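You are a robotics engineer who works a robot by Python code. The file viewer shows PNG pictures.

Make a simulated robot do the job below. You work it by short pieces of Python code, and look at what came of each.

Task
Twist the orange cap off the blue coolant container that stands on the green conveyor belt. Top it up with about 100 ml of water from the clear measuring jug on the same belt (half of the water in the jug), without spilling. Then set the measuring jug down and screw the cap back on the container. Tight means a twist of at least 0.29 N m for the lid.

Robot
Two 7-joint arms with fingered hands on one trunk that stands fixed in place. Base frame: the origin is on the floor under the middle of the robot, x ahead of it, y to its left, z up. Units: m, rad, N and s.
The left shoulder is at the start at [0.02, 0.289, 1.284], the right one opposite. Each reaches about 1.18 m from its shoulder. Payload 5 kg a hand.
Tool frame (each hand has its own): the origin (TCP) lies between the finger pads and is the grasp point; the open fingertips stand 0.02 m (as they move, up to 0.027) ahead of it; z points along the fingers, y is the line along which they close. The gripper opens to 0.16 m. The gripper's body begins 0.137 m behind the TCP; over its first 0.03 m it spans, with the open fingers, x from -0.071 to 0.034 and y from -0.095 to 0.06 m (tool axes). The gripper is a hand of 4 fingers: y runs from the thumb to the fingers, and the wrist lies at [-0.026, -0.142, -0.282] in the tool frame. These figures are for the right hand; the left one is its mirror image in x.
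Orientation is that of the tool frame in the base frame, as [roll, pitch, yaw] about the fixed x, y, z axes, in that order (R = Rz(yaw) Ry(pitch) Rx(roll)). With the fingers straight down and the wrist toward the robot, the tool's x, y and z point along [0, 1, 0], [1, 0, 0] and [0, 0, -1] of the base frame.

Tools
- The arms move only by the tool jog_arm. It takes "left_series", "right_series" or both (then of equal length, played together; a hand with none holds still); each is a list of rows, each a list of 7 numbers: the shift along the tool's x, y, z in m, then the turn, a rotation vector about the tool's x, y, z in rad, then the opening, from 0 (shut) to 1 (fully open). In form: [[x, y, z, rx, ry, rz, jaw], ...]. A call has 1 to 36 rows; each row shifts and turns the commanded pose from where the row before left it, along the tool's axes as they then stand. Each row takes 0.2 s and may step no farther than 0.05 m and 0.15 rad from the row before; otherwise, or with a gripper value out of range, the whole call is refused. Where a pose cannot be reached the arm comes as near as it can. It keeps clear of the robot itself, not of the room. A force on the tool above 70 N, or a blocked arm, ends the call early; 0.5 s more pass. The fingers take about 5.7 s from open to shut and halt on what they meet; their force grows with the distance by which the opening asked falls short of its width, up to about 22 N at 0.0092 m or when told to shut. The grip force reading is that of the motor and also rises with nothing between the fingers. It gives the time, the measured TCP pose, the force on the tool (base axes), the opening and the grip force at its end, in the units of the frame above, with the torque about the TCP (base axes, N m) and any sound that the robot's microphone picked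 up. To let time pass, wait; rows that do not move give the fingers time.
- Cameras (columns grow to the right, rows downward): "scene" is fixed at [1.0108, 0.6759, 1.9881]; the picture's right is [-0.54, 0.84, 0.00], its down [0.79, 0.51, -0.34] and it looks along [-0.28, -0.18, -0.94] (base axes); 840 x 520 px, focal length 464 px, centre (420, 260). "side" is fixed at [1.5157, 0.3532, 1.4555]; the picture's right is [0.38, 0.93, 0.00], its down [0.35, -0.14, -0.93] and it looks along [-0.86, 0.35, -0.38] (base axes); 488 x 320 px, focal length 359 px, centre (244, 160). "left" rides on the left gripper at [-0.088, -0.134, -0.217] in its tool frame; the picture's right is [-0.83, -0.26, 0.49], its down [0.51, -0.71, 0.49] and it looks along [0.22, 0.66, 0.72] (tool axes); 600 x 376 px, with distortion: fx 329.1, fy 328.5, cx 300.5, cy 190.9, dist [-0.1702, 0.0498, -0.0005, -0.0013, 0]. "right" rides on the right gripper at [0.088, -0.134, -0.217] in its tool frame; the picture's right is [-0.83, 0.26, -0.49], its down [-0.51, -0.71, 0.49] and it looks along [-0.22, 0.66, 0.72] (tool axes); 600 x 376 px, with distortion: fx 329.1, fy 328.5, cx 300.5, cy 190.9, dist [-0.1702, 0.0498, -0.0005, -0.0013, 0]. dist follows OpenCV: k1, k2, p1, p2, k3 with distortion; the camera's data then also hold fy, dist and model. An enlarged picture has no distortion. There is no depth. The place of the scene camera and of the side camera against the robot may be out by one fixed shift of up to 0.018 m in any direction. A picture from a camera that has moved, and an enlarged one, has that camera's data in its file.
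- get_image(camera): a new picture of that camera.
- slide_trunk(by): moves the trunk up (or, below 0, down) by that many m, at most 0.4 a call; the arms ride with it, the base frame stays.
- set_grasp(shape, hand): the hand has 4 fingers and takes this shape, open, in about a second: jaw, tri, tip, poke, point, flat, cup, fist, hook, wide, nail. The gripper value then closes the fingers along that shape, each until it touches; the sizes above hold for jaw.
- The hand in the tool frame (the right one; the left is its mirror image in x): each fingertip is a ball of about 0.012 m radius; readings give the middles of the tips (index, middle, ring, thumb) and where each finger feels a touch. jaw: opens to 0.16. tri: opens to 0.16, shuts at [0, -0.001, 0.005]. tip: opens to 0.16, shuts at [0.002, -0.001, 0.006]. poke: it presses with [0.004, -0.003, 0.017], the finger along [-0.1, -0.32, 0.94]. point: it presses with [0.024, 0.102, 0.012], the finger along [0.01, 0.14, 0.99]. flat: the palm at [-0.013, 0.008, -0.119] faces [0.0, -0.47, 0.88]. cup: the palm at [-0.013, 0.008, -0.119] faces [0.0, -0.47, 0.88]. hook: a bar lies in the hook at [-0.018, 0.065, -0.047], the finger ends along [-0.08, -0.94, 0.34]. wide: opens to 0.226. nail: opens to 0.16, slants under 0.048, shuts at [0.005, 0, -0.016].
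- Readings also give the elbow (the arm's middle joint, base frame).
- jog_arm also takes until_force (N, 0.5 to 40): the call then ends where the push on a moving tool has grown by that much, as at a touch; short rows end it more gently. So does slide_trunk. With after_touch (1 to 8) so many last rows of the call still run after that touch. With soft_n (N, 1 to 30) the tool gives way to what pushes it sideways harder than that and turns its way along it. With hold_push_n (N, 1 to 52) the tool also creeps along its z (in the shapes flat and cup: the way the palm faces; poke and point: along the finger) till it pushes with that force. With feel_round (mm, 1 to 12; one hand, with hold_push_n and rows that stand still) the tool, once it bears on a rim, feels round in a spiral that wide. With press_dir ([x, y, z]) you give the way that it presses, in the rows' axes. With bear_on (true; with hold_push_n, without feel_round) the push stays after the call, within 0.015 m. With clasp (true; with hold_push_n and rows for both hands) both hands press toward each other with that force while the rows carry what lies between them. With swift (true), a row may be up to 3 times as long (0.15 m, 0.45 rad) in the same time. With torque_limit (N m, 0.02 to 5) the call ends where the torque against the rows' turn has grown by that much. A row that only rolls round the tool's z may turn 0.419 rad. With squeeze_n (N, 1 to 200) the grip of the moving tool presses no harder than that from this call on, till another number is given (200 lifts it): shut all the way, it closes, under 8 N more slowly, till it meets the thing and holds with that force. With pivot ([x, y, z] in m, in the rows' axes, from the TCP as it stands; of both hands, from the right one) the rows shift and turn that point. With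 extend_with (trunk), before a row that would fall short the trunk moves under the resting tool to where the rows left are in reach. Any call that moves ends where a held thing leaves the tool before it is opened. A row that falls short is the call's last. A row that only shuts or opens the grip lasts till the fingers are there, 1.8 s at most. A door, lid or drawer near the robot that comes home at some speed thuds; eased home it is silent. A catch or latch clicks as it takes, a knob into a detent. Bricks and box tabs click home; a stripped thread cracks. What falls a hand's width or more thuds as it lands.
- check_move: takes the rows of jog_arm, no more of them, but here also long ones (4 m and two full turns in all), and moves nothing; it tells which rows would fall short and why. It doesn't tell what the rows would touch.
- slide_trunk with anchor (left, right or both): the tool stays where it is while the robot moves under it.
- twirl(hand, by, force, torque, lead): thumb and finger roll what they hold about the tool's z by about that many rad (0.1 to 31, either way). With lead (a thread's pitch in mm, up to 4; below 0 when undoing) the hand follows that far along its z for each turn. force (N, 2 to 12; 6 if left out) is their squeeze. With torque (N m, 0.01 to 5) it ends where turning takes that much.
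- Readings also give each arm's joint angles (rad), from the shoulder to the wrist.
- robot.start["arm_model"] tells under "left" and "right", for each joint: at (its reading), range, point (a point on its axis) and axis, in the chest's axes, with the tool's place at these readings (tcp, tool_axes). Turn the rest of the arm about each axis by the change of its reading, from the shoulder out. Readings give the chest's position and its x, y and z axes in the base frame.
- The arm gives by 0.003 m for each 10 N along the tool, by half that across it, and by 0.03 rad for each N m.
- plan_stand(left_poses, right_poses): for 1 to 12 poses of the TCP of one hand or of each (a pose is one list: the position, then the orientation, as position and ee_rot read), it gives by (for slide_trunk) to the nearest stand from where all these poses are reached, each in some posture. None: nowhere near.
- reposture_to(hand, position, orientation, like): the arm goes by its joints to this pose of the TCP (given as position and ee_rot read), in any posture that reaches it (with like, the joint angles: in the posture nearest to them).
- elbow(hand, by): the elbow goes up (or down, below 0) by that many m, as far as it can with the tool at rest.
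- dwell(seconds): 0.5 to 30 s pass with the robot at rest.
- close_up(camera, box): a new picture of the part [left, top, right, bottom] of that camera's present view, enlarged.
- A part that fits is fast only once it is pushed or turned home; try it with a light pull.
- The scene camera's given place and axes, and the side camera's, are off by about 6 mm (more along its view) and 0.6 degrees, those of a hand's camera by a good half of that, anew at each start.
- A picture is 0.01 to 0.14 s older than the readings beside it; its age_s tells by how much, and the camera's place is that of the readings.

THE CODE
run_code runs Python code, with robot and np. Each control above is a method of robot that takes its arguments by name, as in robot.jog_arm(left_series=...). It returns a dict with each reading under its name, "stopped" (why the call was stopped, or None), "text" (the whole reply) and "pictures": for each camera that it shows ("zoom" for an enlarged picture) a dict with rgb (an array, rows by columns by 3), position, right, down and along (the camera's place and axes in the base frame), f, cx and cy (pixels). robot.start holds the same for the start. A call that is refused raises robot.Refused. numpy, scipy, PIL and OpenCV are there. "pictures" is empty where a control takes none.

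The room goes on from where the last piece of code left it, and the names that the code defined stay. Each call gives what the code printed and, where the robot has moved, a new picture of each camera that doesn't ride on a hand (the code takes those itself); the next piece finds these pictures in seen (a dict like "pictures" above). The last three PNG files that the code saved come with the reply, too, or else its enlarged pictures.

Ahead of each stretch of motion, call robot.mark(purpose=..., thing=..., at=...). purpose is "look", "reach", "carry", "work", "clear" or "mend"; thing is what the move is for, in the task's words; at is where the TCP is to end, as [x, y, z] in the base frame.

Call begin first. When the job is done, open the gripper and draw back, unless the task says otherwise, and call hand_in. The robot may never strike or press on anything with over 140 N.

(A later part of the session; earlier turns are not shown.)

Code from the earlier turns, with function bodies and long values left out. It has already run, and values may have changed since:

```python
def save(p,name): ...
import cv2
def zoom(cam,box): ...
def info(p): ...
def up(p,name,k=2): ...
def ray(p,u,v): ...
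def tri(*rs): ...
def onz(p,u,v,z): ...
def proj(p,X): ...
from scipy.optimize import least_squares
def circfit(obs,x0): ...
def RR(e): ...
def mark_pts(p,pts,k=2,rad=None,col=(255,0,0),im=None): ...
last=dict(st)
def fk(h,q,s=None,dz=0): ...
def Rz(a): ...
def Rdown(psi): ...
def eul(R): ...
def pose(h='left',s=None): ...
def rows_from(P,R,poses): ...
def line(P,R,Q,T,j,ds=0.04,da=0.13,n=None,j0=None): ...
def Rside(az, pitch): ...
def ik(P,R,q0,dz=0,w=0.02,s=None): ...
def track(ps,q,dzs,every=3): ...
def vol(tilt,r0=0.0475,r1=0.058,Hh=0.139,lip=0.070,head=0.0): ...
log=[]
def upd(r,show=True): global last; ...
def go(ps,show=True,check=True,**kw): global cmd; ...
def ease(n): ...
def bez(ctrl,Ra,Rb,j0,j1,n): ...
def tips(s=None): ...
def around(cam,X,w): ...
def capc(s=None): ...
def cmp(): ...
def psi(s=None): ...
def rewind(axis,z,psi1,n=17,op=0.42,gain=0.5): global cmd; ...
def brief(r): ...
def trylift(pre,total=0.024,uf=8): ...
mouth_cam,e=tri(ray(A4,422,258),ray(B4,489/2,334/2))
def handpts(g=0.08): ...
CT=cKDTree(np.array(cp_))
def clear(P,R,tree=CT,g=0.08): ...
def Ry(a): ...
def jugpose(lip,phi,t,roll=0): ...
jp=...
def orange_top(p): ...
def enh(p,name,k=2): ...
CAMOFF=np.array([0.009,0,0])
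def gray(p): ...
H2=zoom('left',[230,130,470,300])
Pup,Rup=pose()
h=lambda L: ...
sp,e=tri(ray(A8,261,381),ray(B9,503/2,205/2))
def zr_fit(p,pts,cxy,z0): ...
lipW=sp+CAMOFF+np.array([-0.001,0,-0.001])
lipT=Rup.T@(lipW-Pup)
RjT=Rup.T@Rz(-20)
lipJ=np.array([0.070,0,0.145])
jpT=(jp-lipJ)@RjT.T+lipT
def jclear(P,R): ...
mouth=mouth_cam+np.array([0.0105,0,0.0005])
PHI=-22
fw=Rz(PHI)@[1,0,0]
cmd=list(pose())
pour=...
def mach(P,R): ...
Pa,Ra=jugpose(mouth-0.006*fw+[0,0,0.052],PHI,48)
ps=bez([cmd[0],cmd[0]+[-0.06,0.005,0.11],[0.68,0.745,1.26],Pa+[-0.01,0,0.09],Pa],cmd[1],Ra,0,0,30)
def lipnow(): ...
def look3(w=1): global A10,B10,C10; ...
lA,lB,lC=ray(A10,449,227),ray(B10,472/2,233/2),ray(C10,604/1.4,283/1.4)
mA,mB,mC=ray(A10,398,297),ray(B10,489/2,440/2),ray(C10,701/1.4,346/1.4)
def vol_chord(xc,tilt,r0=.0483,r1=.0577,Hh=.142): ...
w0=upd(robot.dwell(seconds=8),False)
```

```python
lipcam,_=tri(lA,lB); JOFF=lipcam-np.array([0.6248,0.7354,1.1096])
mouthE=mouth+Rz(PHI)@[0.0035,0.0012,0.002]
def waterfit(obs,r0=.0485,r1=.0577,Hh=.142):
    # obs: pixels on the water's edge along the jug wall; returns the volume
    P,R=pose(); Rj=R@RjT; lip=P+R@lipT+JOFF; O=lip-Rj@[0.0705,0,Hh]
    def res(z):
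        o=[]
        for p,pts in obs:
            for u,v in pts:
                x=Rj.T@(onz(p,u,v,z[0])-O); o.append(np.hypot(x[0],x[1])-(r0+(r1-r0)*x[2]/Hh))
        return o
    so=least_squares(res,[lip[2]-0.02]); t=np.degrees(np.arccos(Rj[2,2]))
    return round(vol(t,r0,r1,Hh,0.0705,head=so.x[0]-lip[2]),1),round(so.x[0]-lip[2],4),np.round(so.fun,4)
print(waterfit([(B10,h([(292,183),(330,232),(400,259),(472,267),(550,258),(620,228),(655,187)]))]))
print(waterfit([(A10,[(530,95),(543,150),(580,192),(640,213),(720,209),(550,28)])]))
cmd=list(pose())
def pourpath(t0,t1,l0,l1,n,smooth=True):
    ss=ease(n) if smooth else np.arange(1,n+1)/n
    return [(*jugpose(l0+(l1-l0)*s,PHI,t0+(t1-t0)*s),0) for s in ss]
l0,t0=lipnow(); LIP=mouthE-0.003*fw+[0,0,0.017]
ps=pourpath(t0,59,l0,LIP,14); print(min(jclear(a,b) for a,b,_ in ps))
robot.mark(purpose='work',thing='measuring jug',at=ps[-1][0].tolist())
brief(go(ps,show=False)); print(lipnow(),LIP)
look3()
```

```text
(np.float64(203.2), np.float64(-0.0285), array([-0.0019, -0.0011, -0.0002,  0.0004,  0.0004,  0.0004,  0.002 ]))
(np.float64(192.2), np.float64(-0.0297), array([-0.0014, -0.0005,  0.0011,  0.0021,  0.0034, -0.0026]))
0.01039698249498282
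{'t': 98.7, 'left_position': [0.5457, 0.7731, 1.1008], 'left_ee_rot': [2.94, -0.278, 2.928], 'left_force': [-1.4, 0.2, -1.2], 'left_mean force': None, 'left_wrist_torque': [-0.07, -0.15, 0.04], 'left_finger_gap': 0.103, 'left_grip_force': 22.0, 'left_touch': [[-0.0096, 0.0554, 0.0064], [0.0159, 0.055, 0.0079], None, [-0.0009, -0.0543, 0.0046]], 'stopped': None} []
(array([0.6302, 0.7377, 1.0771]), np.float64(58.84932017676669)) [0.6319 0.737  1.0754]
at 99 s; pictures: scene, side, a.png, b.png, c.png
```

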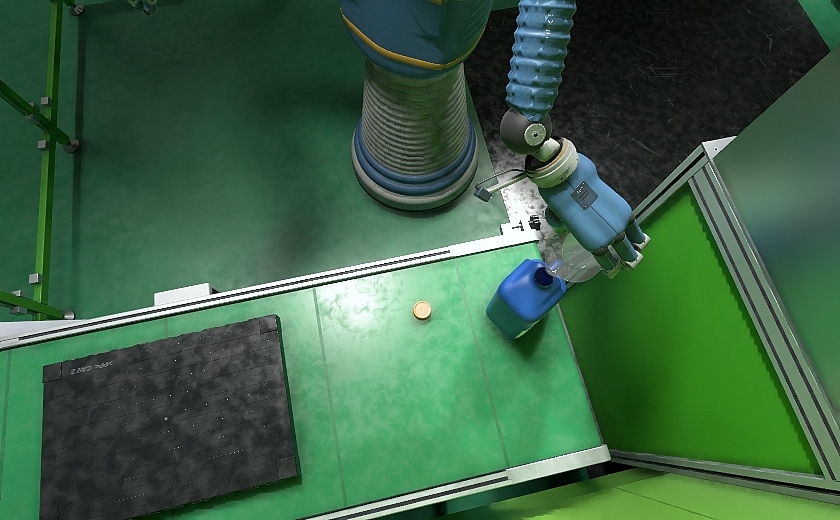

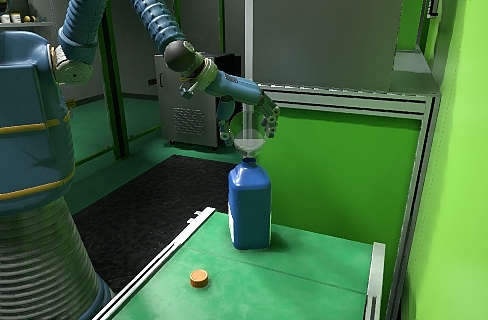

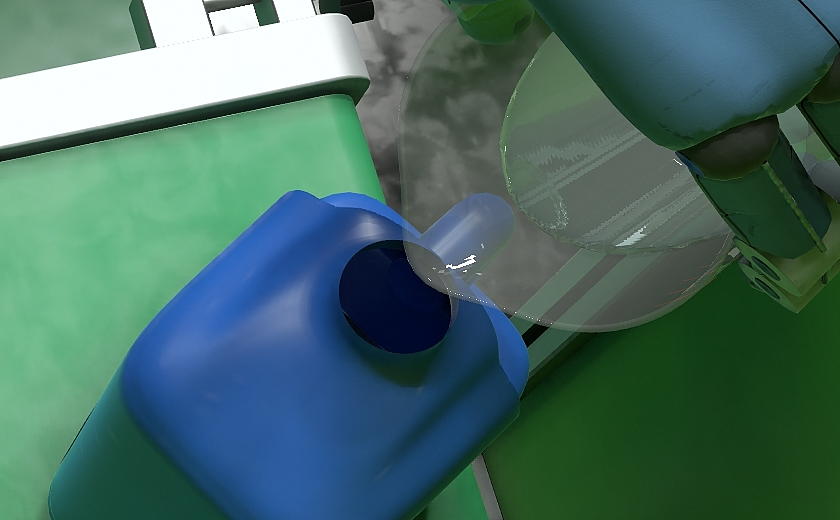

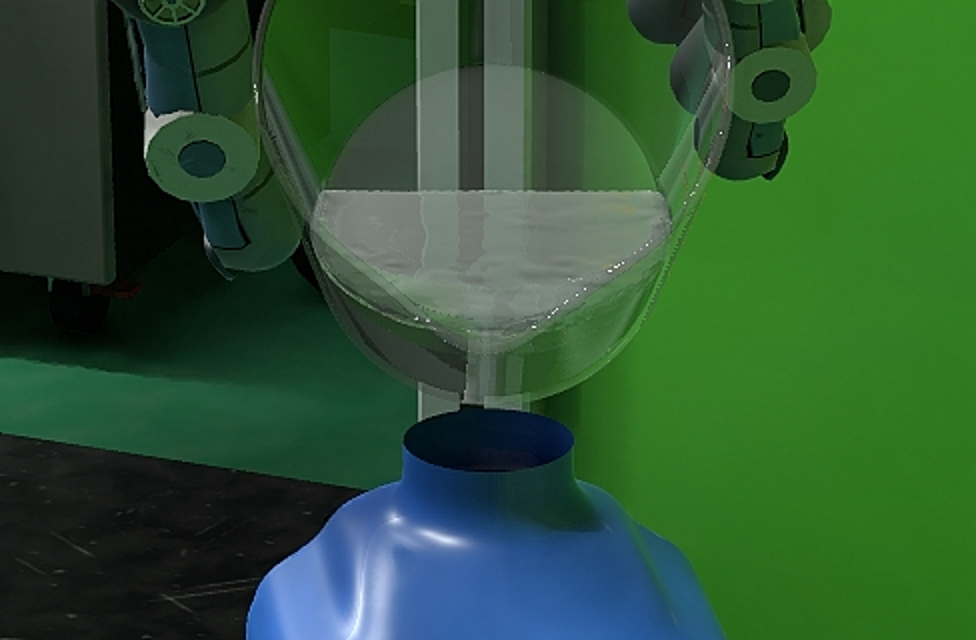

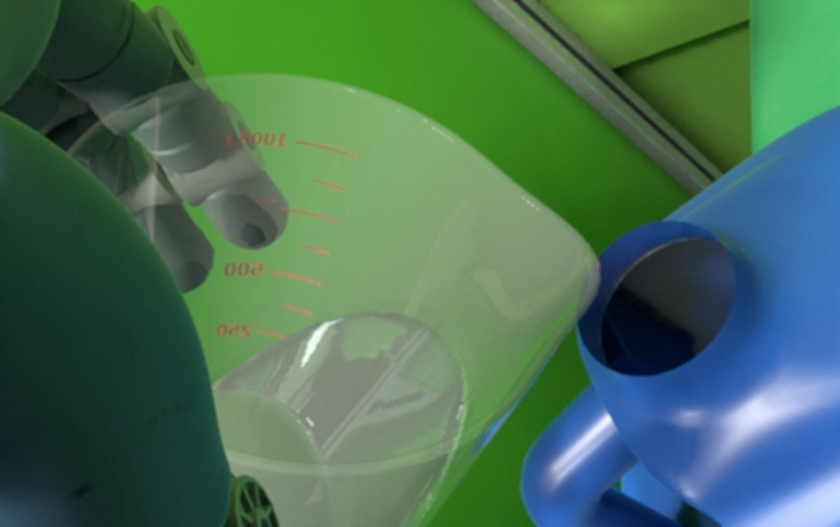

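```python
Cprev=C10
w=upd(robot.dwell(seconds=1.5),False); brief(w)
look3()
def marks(p):
    im=np.asarray(p['rgb']).astype(float); s=im[...,0]-im[...,1]; s=s-cv2.GaussianBlur(s,(0,0),5); return s.astype(np.float32)
def shift(p,ref=H2):
    a,b=marks(ref),marks(p); out=[]
    for (x0,y0,x1,y1) in ((180,88,262,122),(146,228,212,252)):
        m=cv2.matchTemplate(b[y0-14:y1+14,x0-30:x1+30],a[y0:y1,x0:x1],cv2.TM_CCOEFF_NORMED); _,v,_,l=cv2.minMaxLoc(m); out.append((l[0]-30,l[1]-14,round(v,2)))
    return out
print(shift(Cprev),shift(C10))
```

```text
{'t': 100.8, 'left_position': [0.5459, 0.773, 1.1008], 'left_ee_rot': [2.94, -0.278, 2.927], 'left_force': [-1.9, 2.0, -1.1], 'left_mean force': [-1.79, 0.89, -1.55], 'left_wrist_torque': [-0.09, -0.15, -0.01], 'left_finger_gap': 0.103, 'left_grip_force': 22.0, 'left_touch': [[-0.0107, 0.0549, 0.0066], [0.0156, 0.0555, 0.0079], None, [-0.001, -0.0559, 0.0046]], 'stopped': None} []
[(-4, -2, 0.83), (6, -1, 0.82)] [(-4, -2, 0.83), (6, -1, 0.82)]
at 101 s; pictures: scene, side, a.png, b.png, c.png
```

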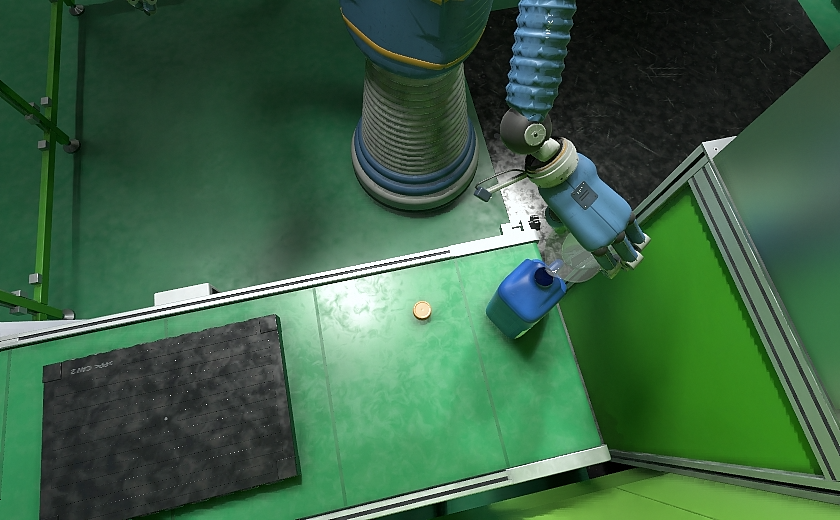

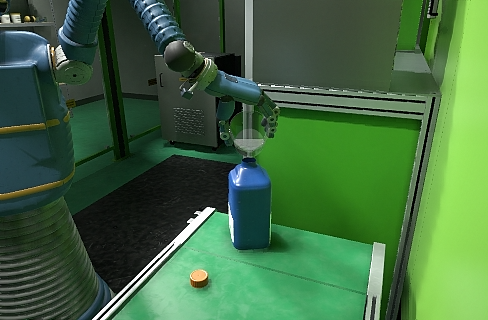

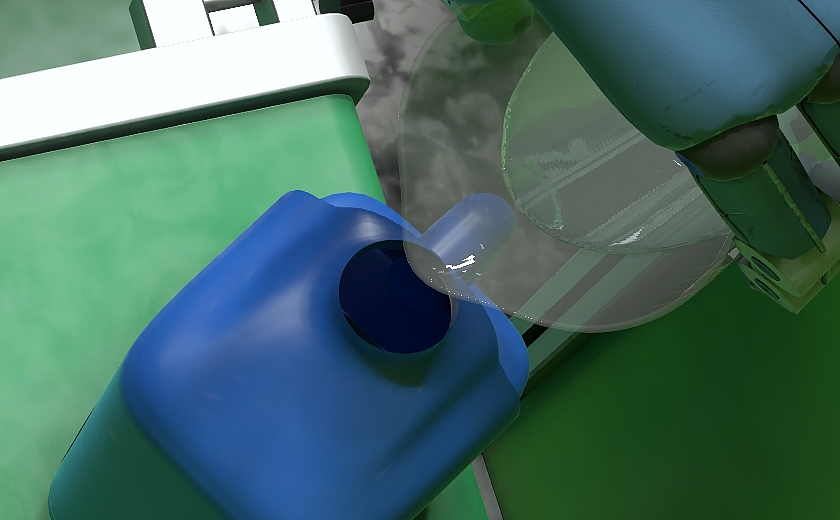

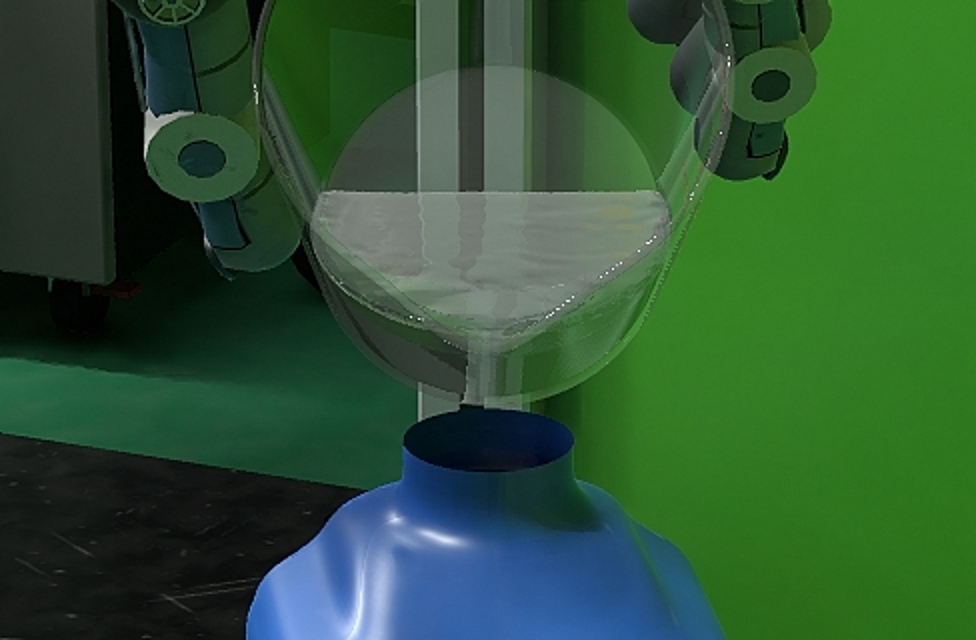

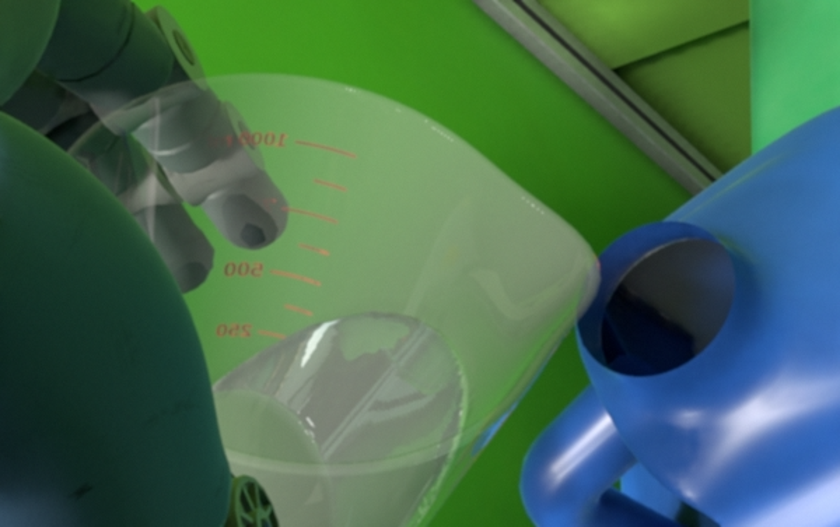

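```python
robot.mark(purpose='mend',thing='measuring jug',at=(cmd[0]+[0,0,0.01]).tolist())
ps=bez([cmd[0],cmd[0]+[0,0,0.010]],cmd[1],cmd[1],0,0,4); ps+=[ps[-1]]*6
brief(go(ps,show=False)); print(lipnow())
look3(); print(shift(C10))
```

```text
{'t': 103.0, 'left_position': [0.546, 0.7738, 1.1096], 'left_ee_rot': [2.94, -0.279, 2.927], 'left_force': [0.3, 0.4, -2.9], 'left_mean force': [-0.09, 0.02, -3.04], 'left_wrist_torque': [0.01, -0.1, -0.01], 'left_finger_gap': 0.103, 'left_grip_force': 21.8, 'left_touch': [[-0.0102, 0.0547, 0.005], [0.0159, 0.054, 0.0083], None, [-0.0025, -0.055, 0.0054]], 'stopped': None} []
(array([0.6304, 0.7383, 1.0859]), np.float64(58.90573702463298))
[(-1, -1, 0.9), (4, 0, 0.83)]
at 104 s; pictures: scene, side, a.png, b.png, c.png
```

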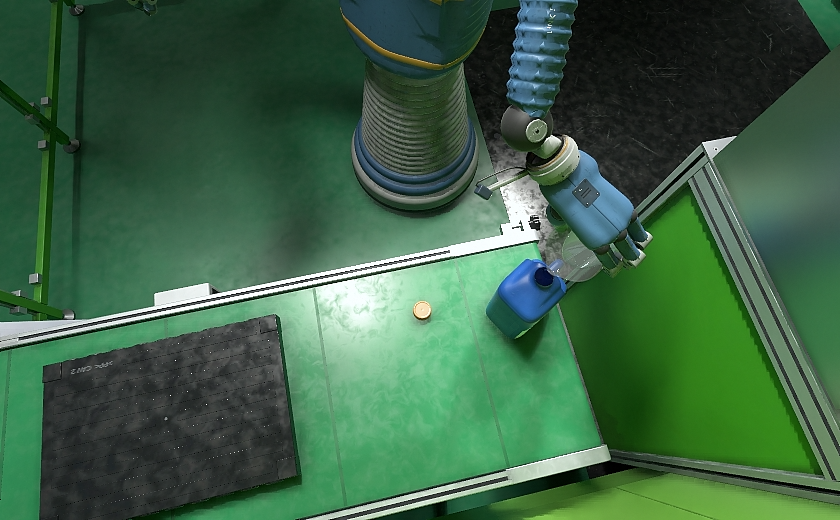

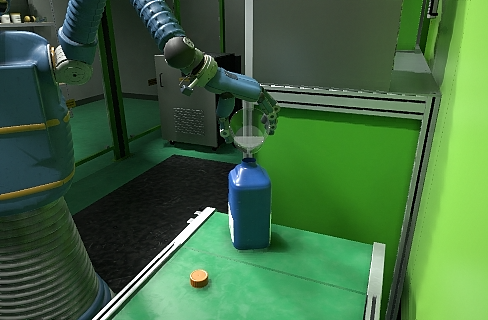

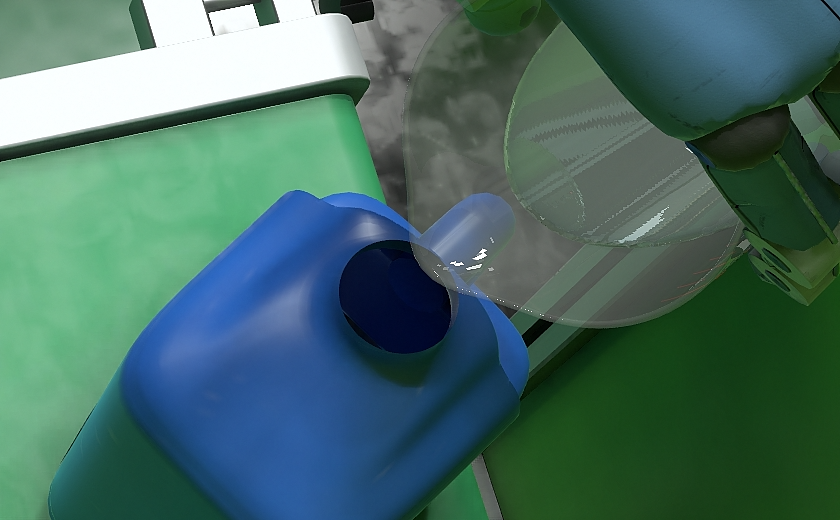

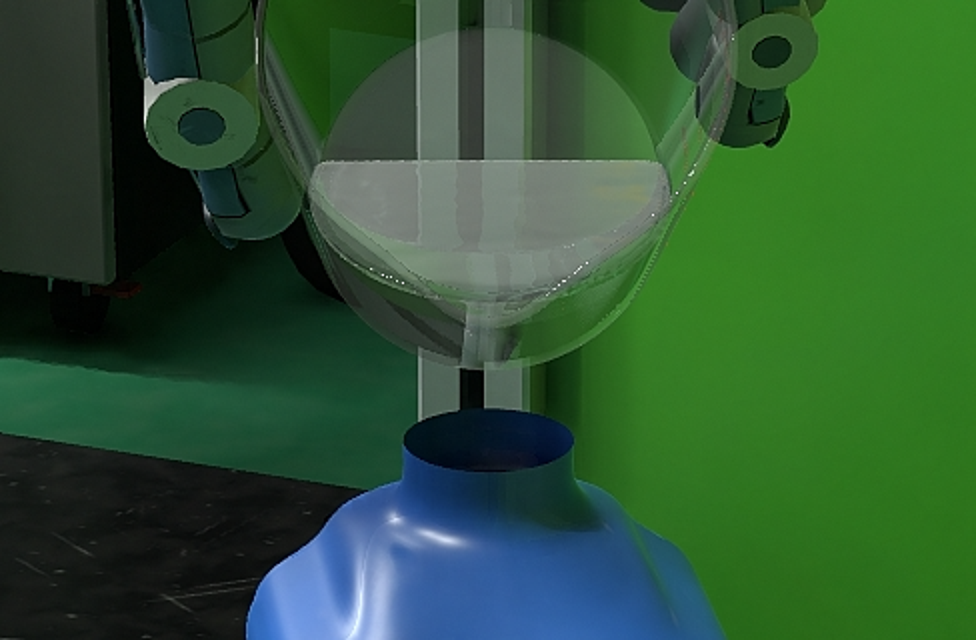

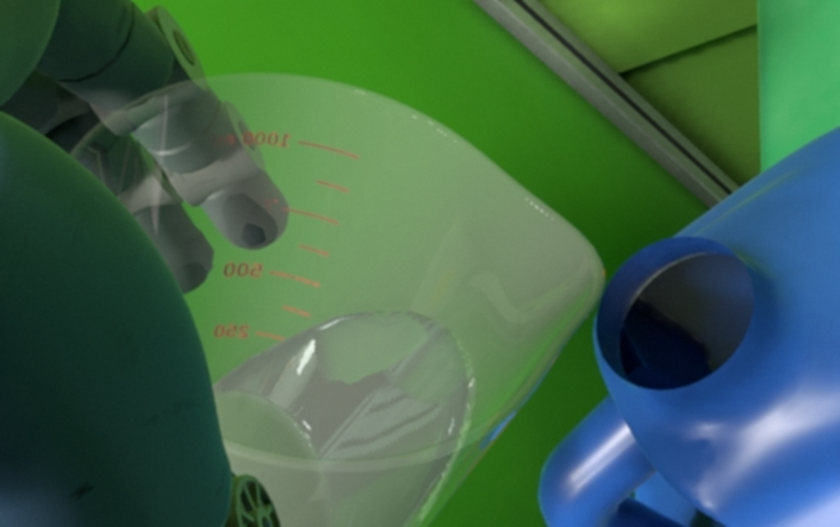

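```python
a,e=tri(ray(A10,422,269),ray(B10,490/2,325/2)); print(Rz(PHI).T@(a-mouth_cam),e)
LIP=cmd[0]+cmd[1]@lipT; tcur=59
def tilt_to(t1,n,dl=(0,0,0),hold=0,smooth=False):
    global tcur,LIP
    L1=LIP+Rz(PHI)@np.array(dl,float)
    ps=pourpath(tcur,t1,LIP,L1,n,smooth); ps+=[ps[-1]]*hold
    robot.mark(purpose='work',thing='measuring jug',at=ps[-1][0].tolist())
    r=go(ps,show=False,check=False); tcur=t1; LIP=L1
    look3(); brief(r); l,t=lipnow(); print('lip rel',Rz(PHI).T@(l-mouthE),'tilt',t,shift(C10))
tilt_to(64.5,20)
```

```text
[-0.0007  0.0001  0.0304] [0.0005, 0.0005]
{'t': 107.9, 'left_position': [0.5499, 0.7723, 1.1184], 'left_ee_rot': [2.918, -0.374, 2.938], 'left_force': [-0.8, 0.4, -3.2], 'left_mean force': None, 'left_wrist_torque': [-0.05, -0.08, 0.0], 'left_finger_gap': 0.103, 'left_grip_force': 21.9, 'left_touch': [[-0.0104, 0.0544, 0.0059], [0.0168, 0.0542, 0.0091], None, [-0.0011, -0.0556, 0.0045]], 'stopped': None} []
lip rel [-0.0034  0.0011  0.0275] tilt 64.47446496408897 [(-1, -1, 0.92), (3, -1, 0.87)]
at 108 s; pictures: scene, side, a.png, b.png, c.png
```

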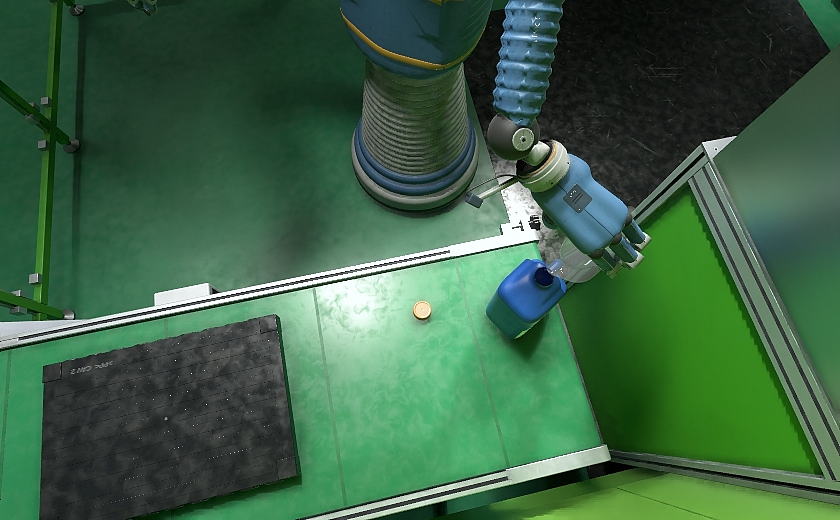

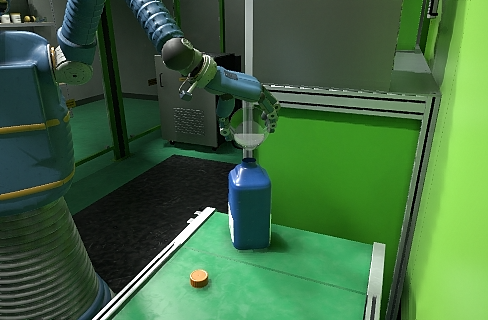

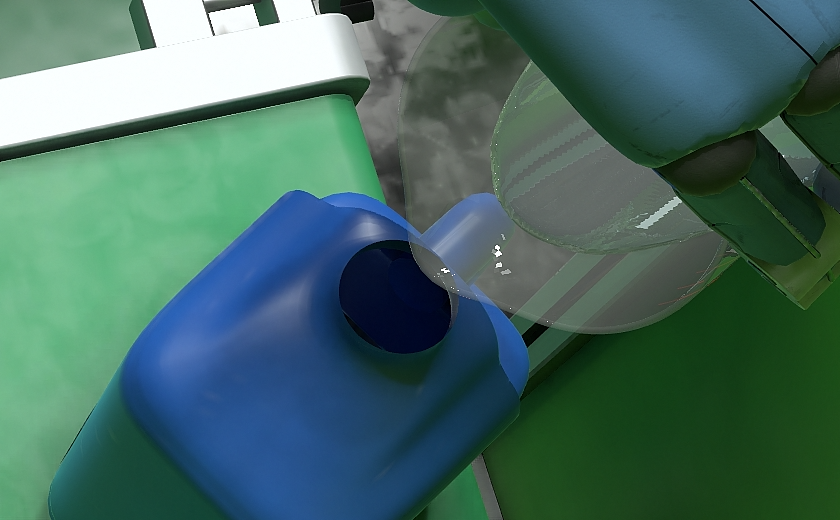

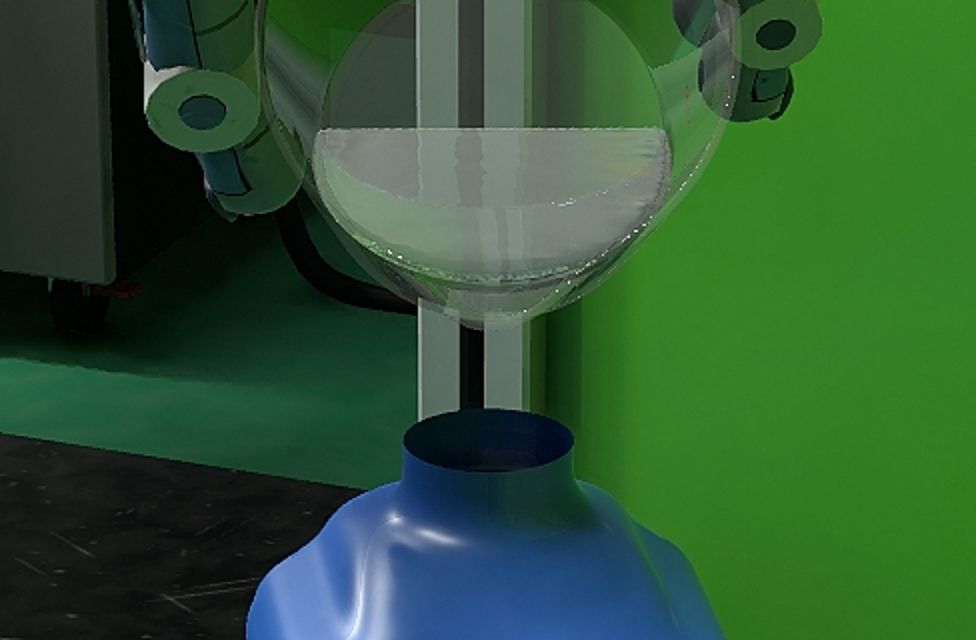

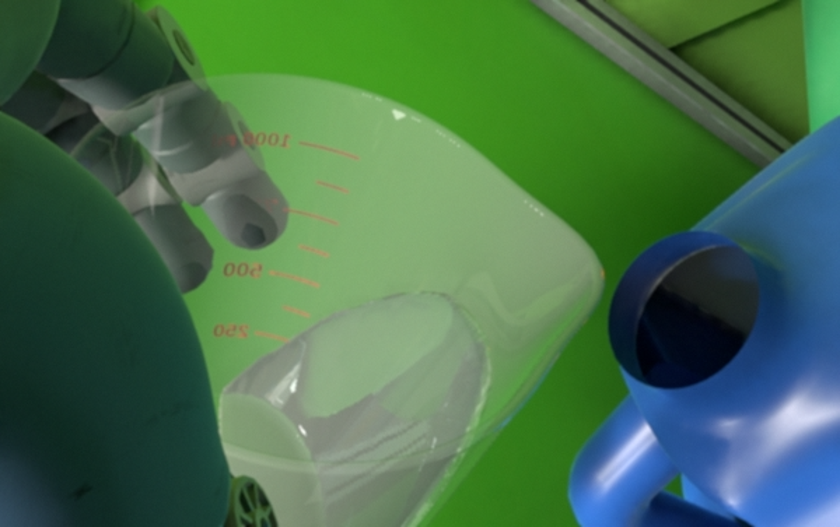

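```python
tilt_to(69,20,dl=(-0.001,0,-0.003))
```

```text
{'t': 112.6, 'left_position': [0.5515, 0.7713, 1.1213], 'left_ee_rot': [2.904, -0.453, 2.94], 'left_force': [-1.0, -0.4, -4.3], 'left_mean force': None, 'left_wrist_torque': [-0.02, -0.07, 0.0], 'left_finger_gap': 0.103, 'left_grip_force': 21.9, 'left_touch': [[-0.0093, 0.0552, 0.0062], [0.0164, 0.0545, 0.0081], None, [-0.0001, -0.0551, 0.0044]], 'stopped': None} []
lip rel [-0.0044  0.0004  0.0234] tilt 69.0584785129501 [(-1, -1, 0.93), (3, -1, 0.92)]
at 113 s; pictures: scene, side, a.png, b.png, c.png
```

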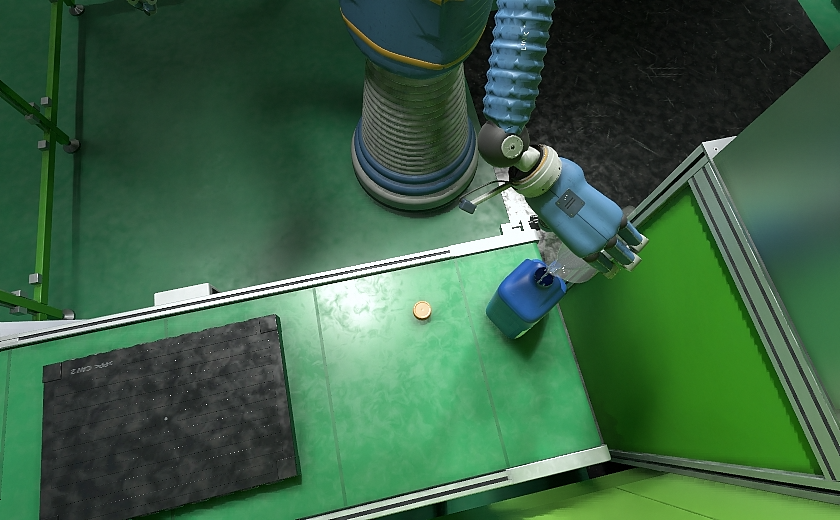

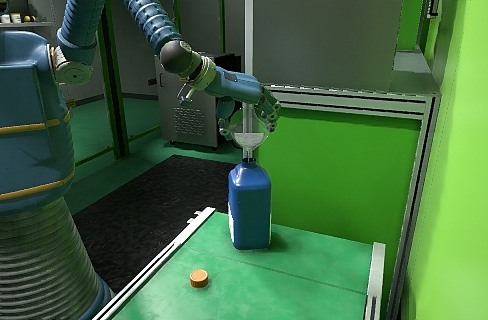

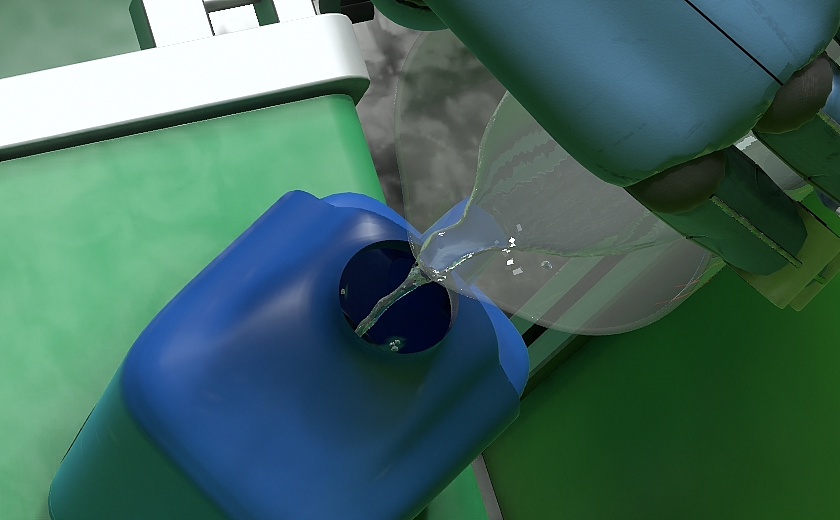

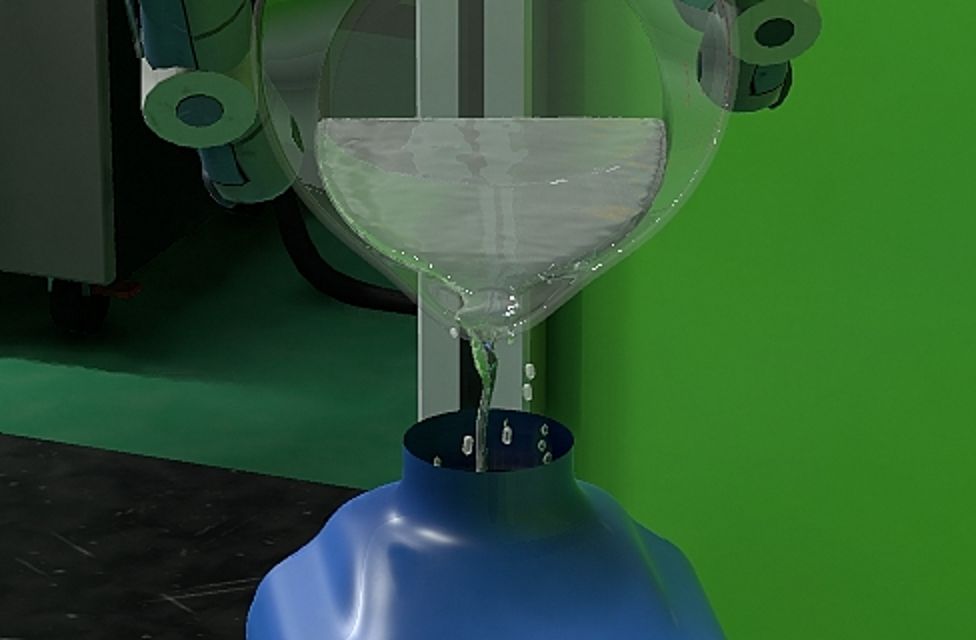

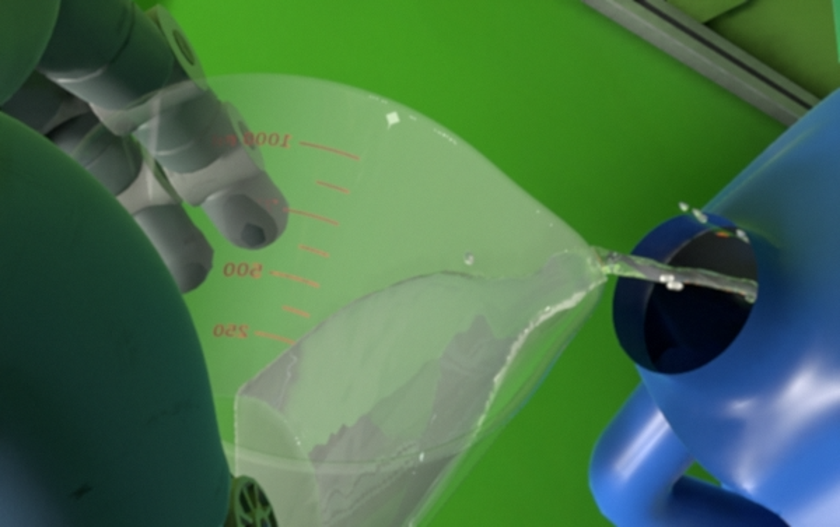

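```python
def chordV(row2x,s,p,dt=-0.8,r0=.0485,r1=.0577,Hh=.142):
    P,R=pose('left',s); Rj=R@RjT; lip=P+R@lipT+JOFF; O=lip-Rj@[0.0705,0,Hh]
    G_=O+Rj@[0,0,0.075]; Rj2=Rj@Ry(dt); O=G_-Rj2@[0,0,0.075]
    o,d=ray(p,490/2,row2x/2); n=Rj2[:,2]; Xw=o+d*((O-o)@n)/(d@n); xc=(Xw-O)@Rj2[:,0]
    return round(vol_chord(xc,np.degrees(np.arccos(Rj2[2,2])),r0,r1,Hh),1),round(xc,4)
byt={round(r['t'],1):r for r in log}
print(chordV(133,byt[87.7],B10,0),chordV(160,byt[103.0],B10,-1),chordV(129,byt[107.9],B10),chordV(118,byt[112.6],B10))
def lookfloor():
    global B11
    B11=zoom('side',[207,110,289,164]); up(B11,'b.png')
look3(); lookfloor()
```

```text
(np.float64(202.3), np.float64(-0.0195)) (np.float64(175.9), np.float64(-0.0052)) (np.float64(174.3), np.float64(0.0008)) (np.float64(171.4), np.float64(0.006))
at 116 s; pictures: a.png, c.png, b.png
```

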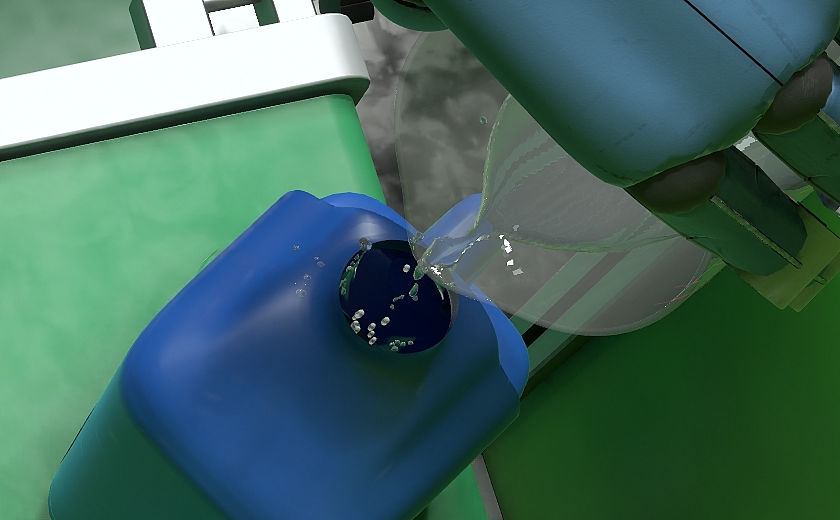

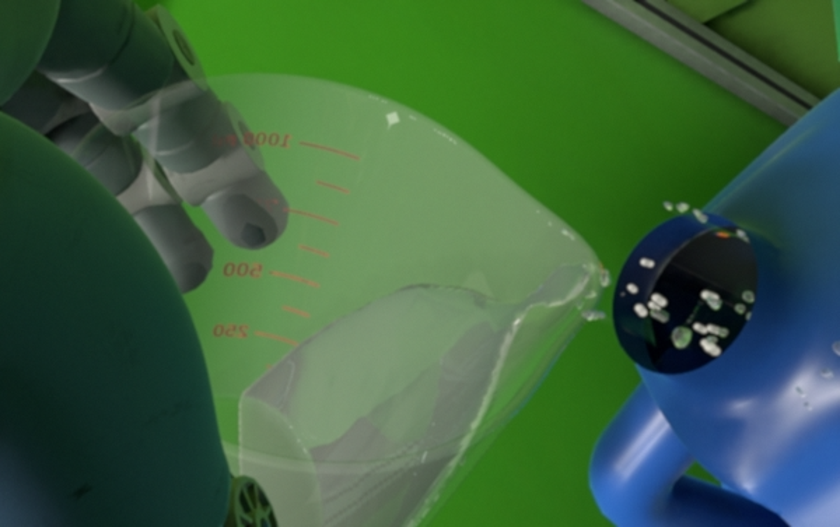

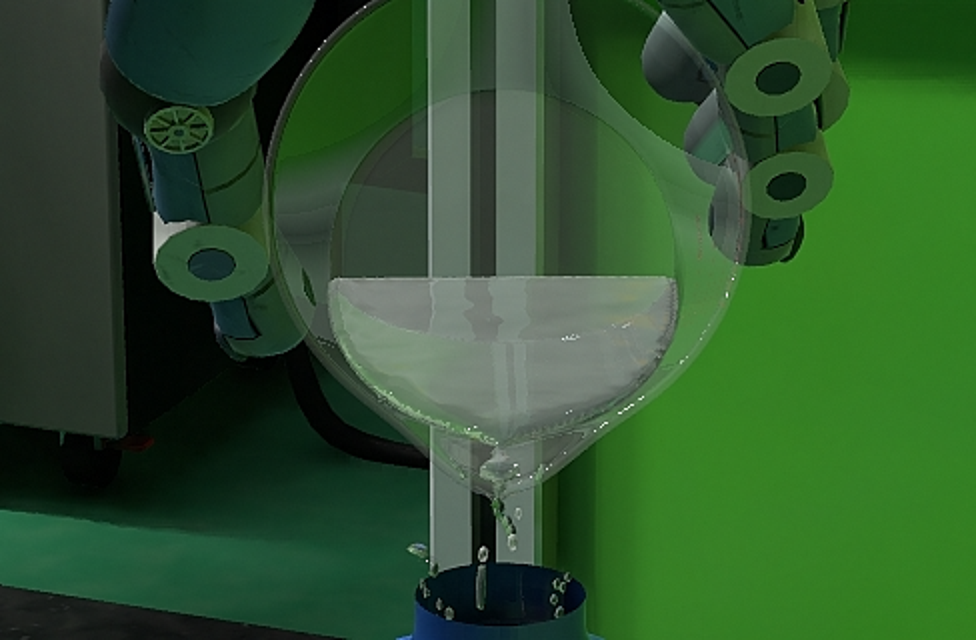

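```python
print(chordV(277,byt[112.6],B11), vol_chord(0.0042,68.3))
L1=LIP+Rz(PHI)@np.array([0,0.0004,-0.0015])
ps=pourpath(69,73.8,LIP,L1,20,False); ps+=[ps[-1]]*3
robot.mark(purpose='work',thing='measuring jug',at=ps[-1][0].tolist())
r=go(ps,show=False,check=False); tcur=73.8; LIP=L1
look3(); lookfloor(); brief(r); l,t=lipnow(); print('lip rel',Rz(PHI).T@(l-mouthE),'tilt',t,shift(C10))
```

```text
(np.float64(158.1), np.float64(0.0074)) 188.2743104251773
{'t': 121.2, 'left_position': [0.5545, 0.7715, 1.1258], 'left_ee_rot': [2.886, -0.533, 2.95], 'left_force': [0.2, 0.2, -3.2], 'left_mean force': [0.26, -0.12, -3.17], 'left_wrist_torque': [-0.05, -0.08, -0.03], 'left_finger_gap': 0.103, 'left_grip_force': 22.3, 'left_touch': [[-0.0096, 0.0556, 0.0067], [0.0166, 0.0532, 0.0086], None, [-0.0013, -0.0551, 0.0054]], 'stopped': None} []
lip rel [-0.0052  0.0019  0.021 ] tilt 73.73120803172894 [(-1, -1, 0.94), (3, -1, 0.94)]
at 123 s; pictures: scene, side, a.png, c.png, b.png
```

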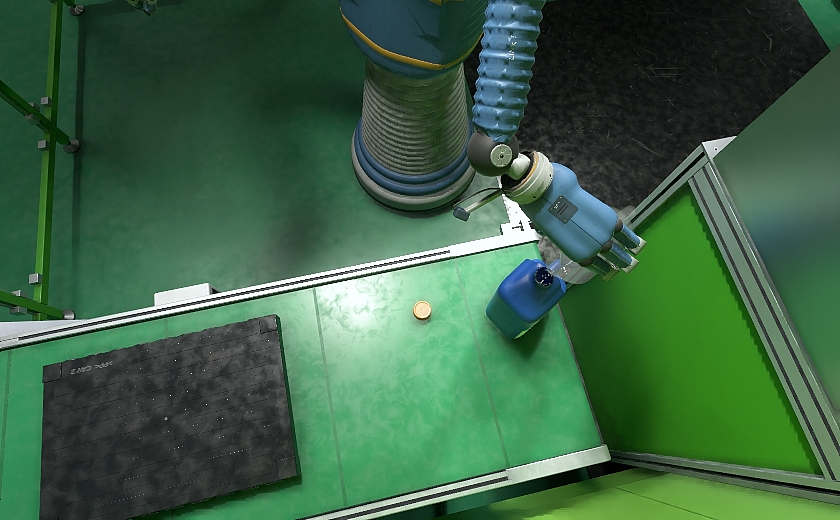

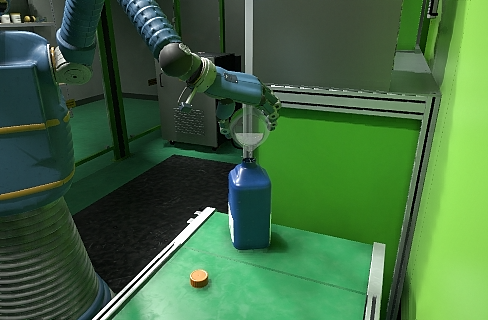

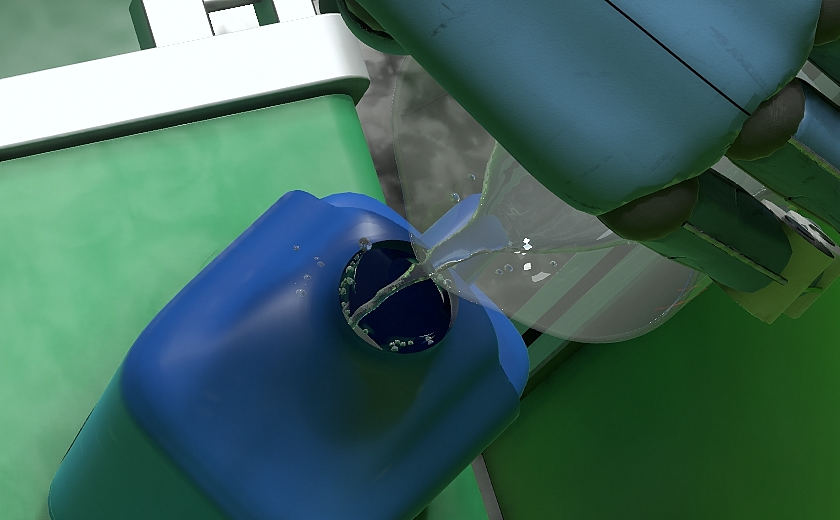

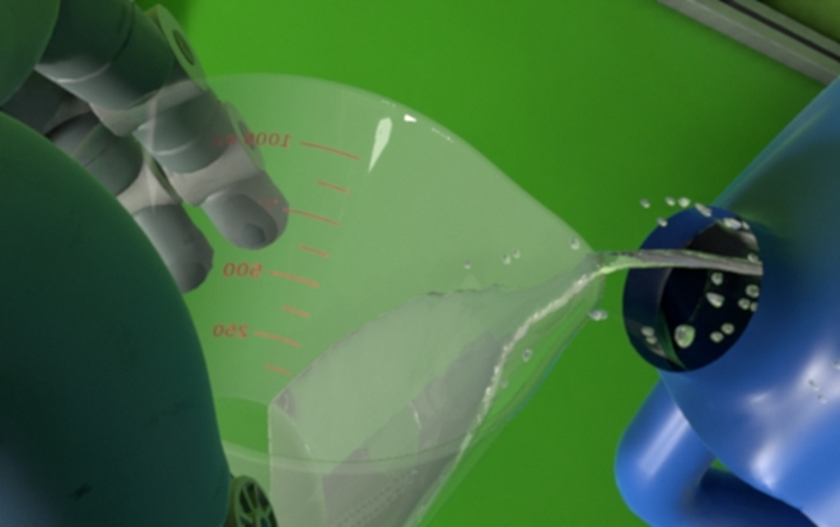

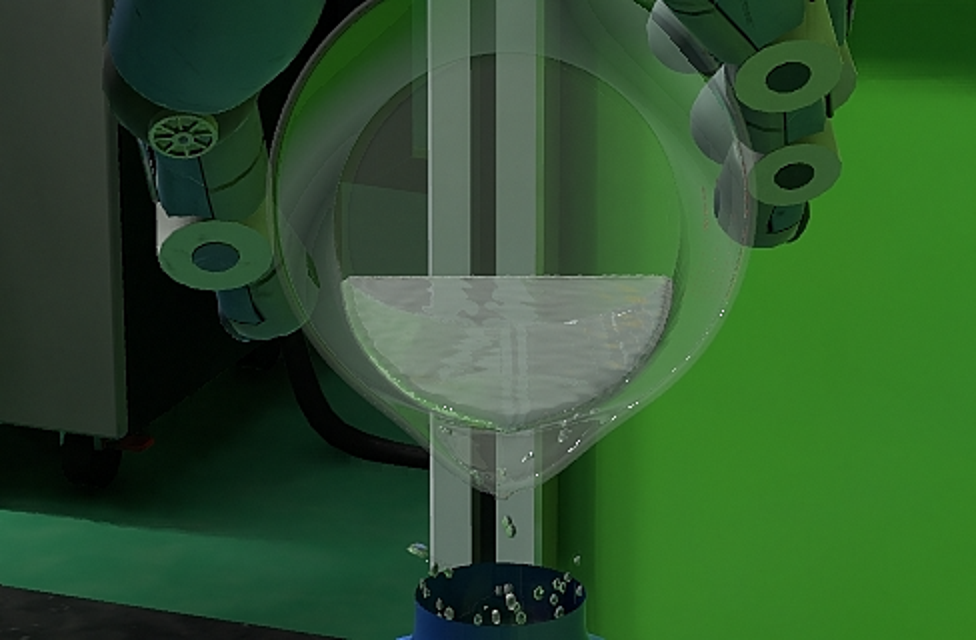

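```python
w1=upd(robot.dwell(seconds=6),False); brief(w1)
look3(); lookfloor()
for d in (0,0.001,0.002,0.003):
    print(d,[round(vol_chord(x+d,t),1) for x,t in ((-0.0242,47.8),(-0.0106,58.0),(0.0042,68.3),(0.0139,73.0))])
print(chordV(276,w1,B11))
```

```text
{'t': 130.9, 'left_position': [0.5544, 0.7715, 1.1258], 'left_ee_rot': [2.886, -0.533, 2.95], 'left_force': [-0.8, 0.2, -3.1], 'left_mean force': [-0.03, 0.03, -2.8], 'left_wrist_torque': [-0.05, -0.06, 0.0], 'left_finger_gap': 0.1024, 'left_grip_force': 21.5, 'left_touch': [[-0.0108, 0.0544, 0.0054], [0.0159, 0.0552, 0.0083], None, [-0.001, -0.0559, 0.005]], 'stopped': None} []
0 [np.float64(233.3), np.float64(219.4), np.float64(188.3), np.float64(144.1)]
0.001 [np.float64(226.0), np.float64(210.8), np.float64(178.1), np.float64(134.1)]
0.002 [np.float64(218.9), np.float64(202.3), np.float64(168.3), np.float64(124.5)]
0.003 [np.float64(211.9), np.float64(194.0), np.float64(158.8), np.float64(115.3)]
(np.float64(117.3), np.float64(0.0167))
at 132 s; pictures: scene, side, a.png, c.png, b.png
```

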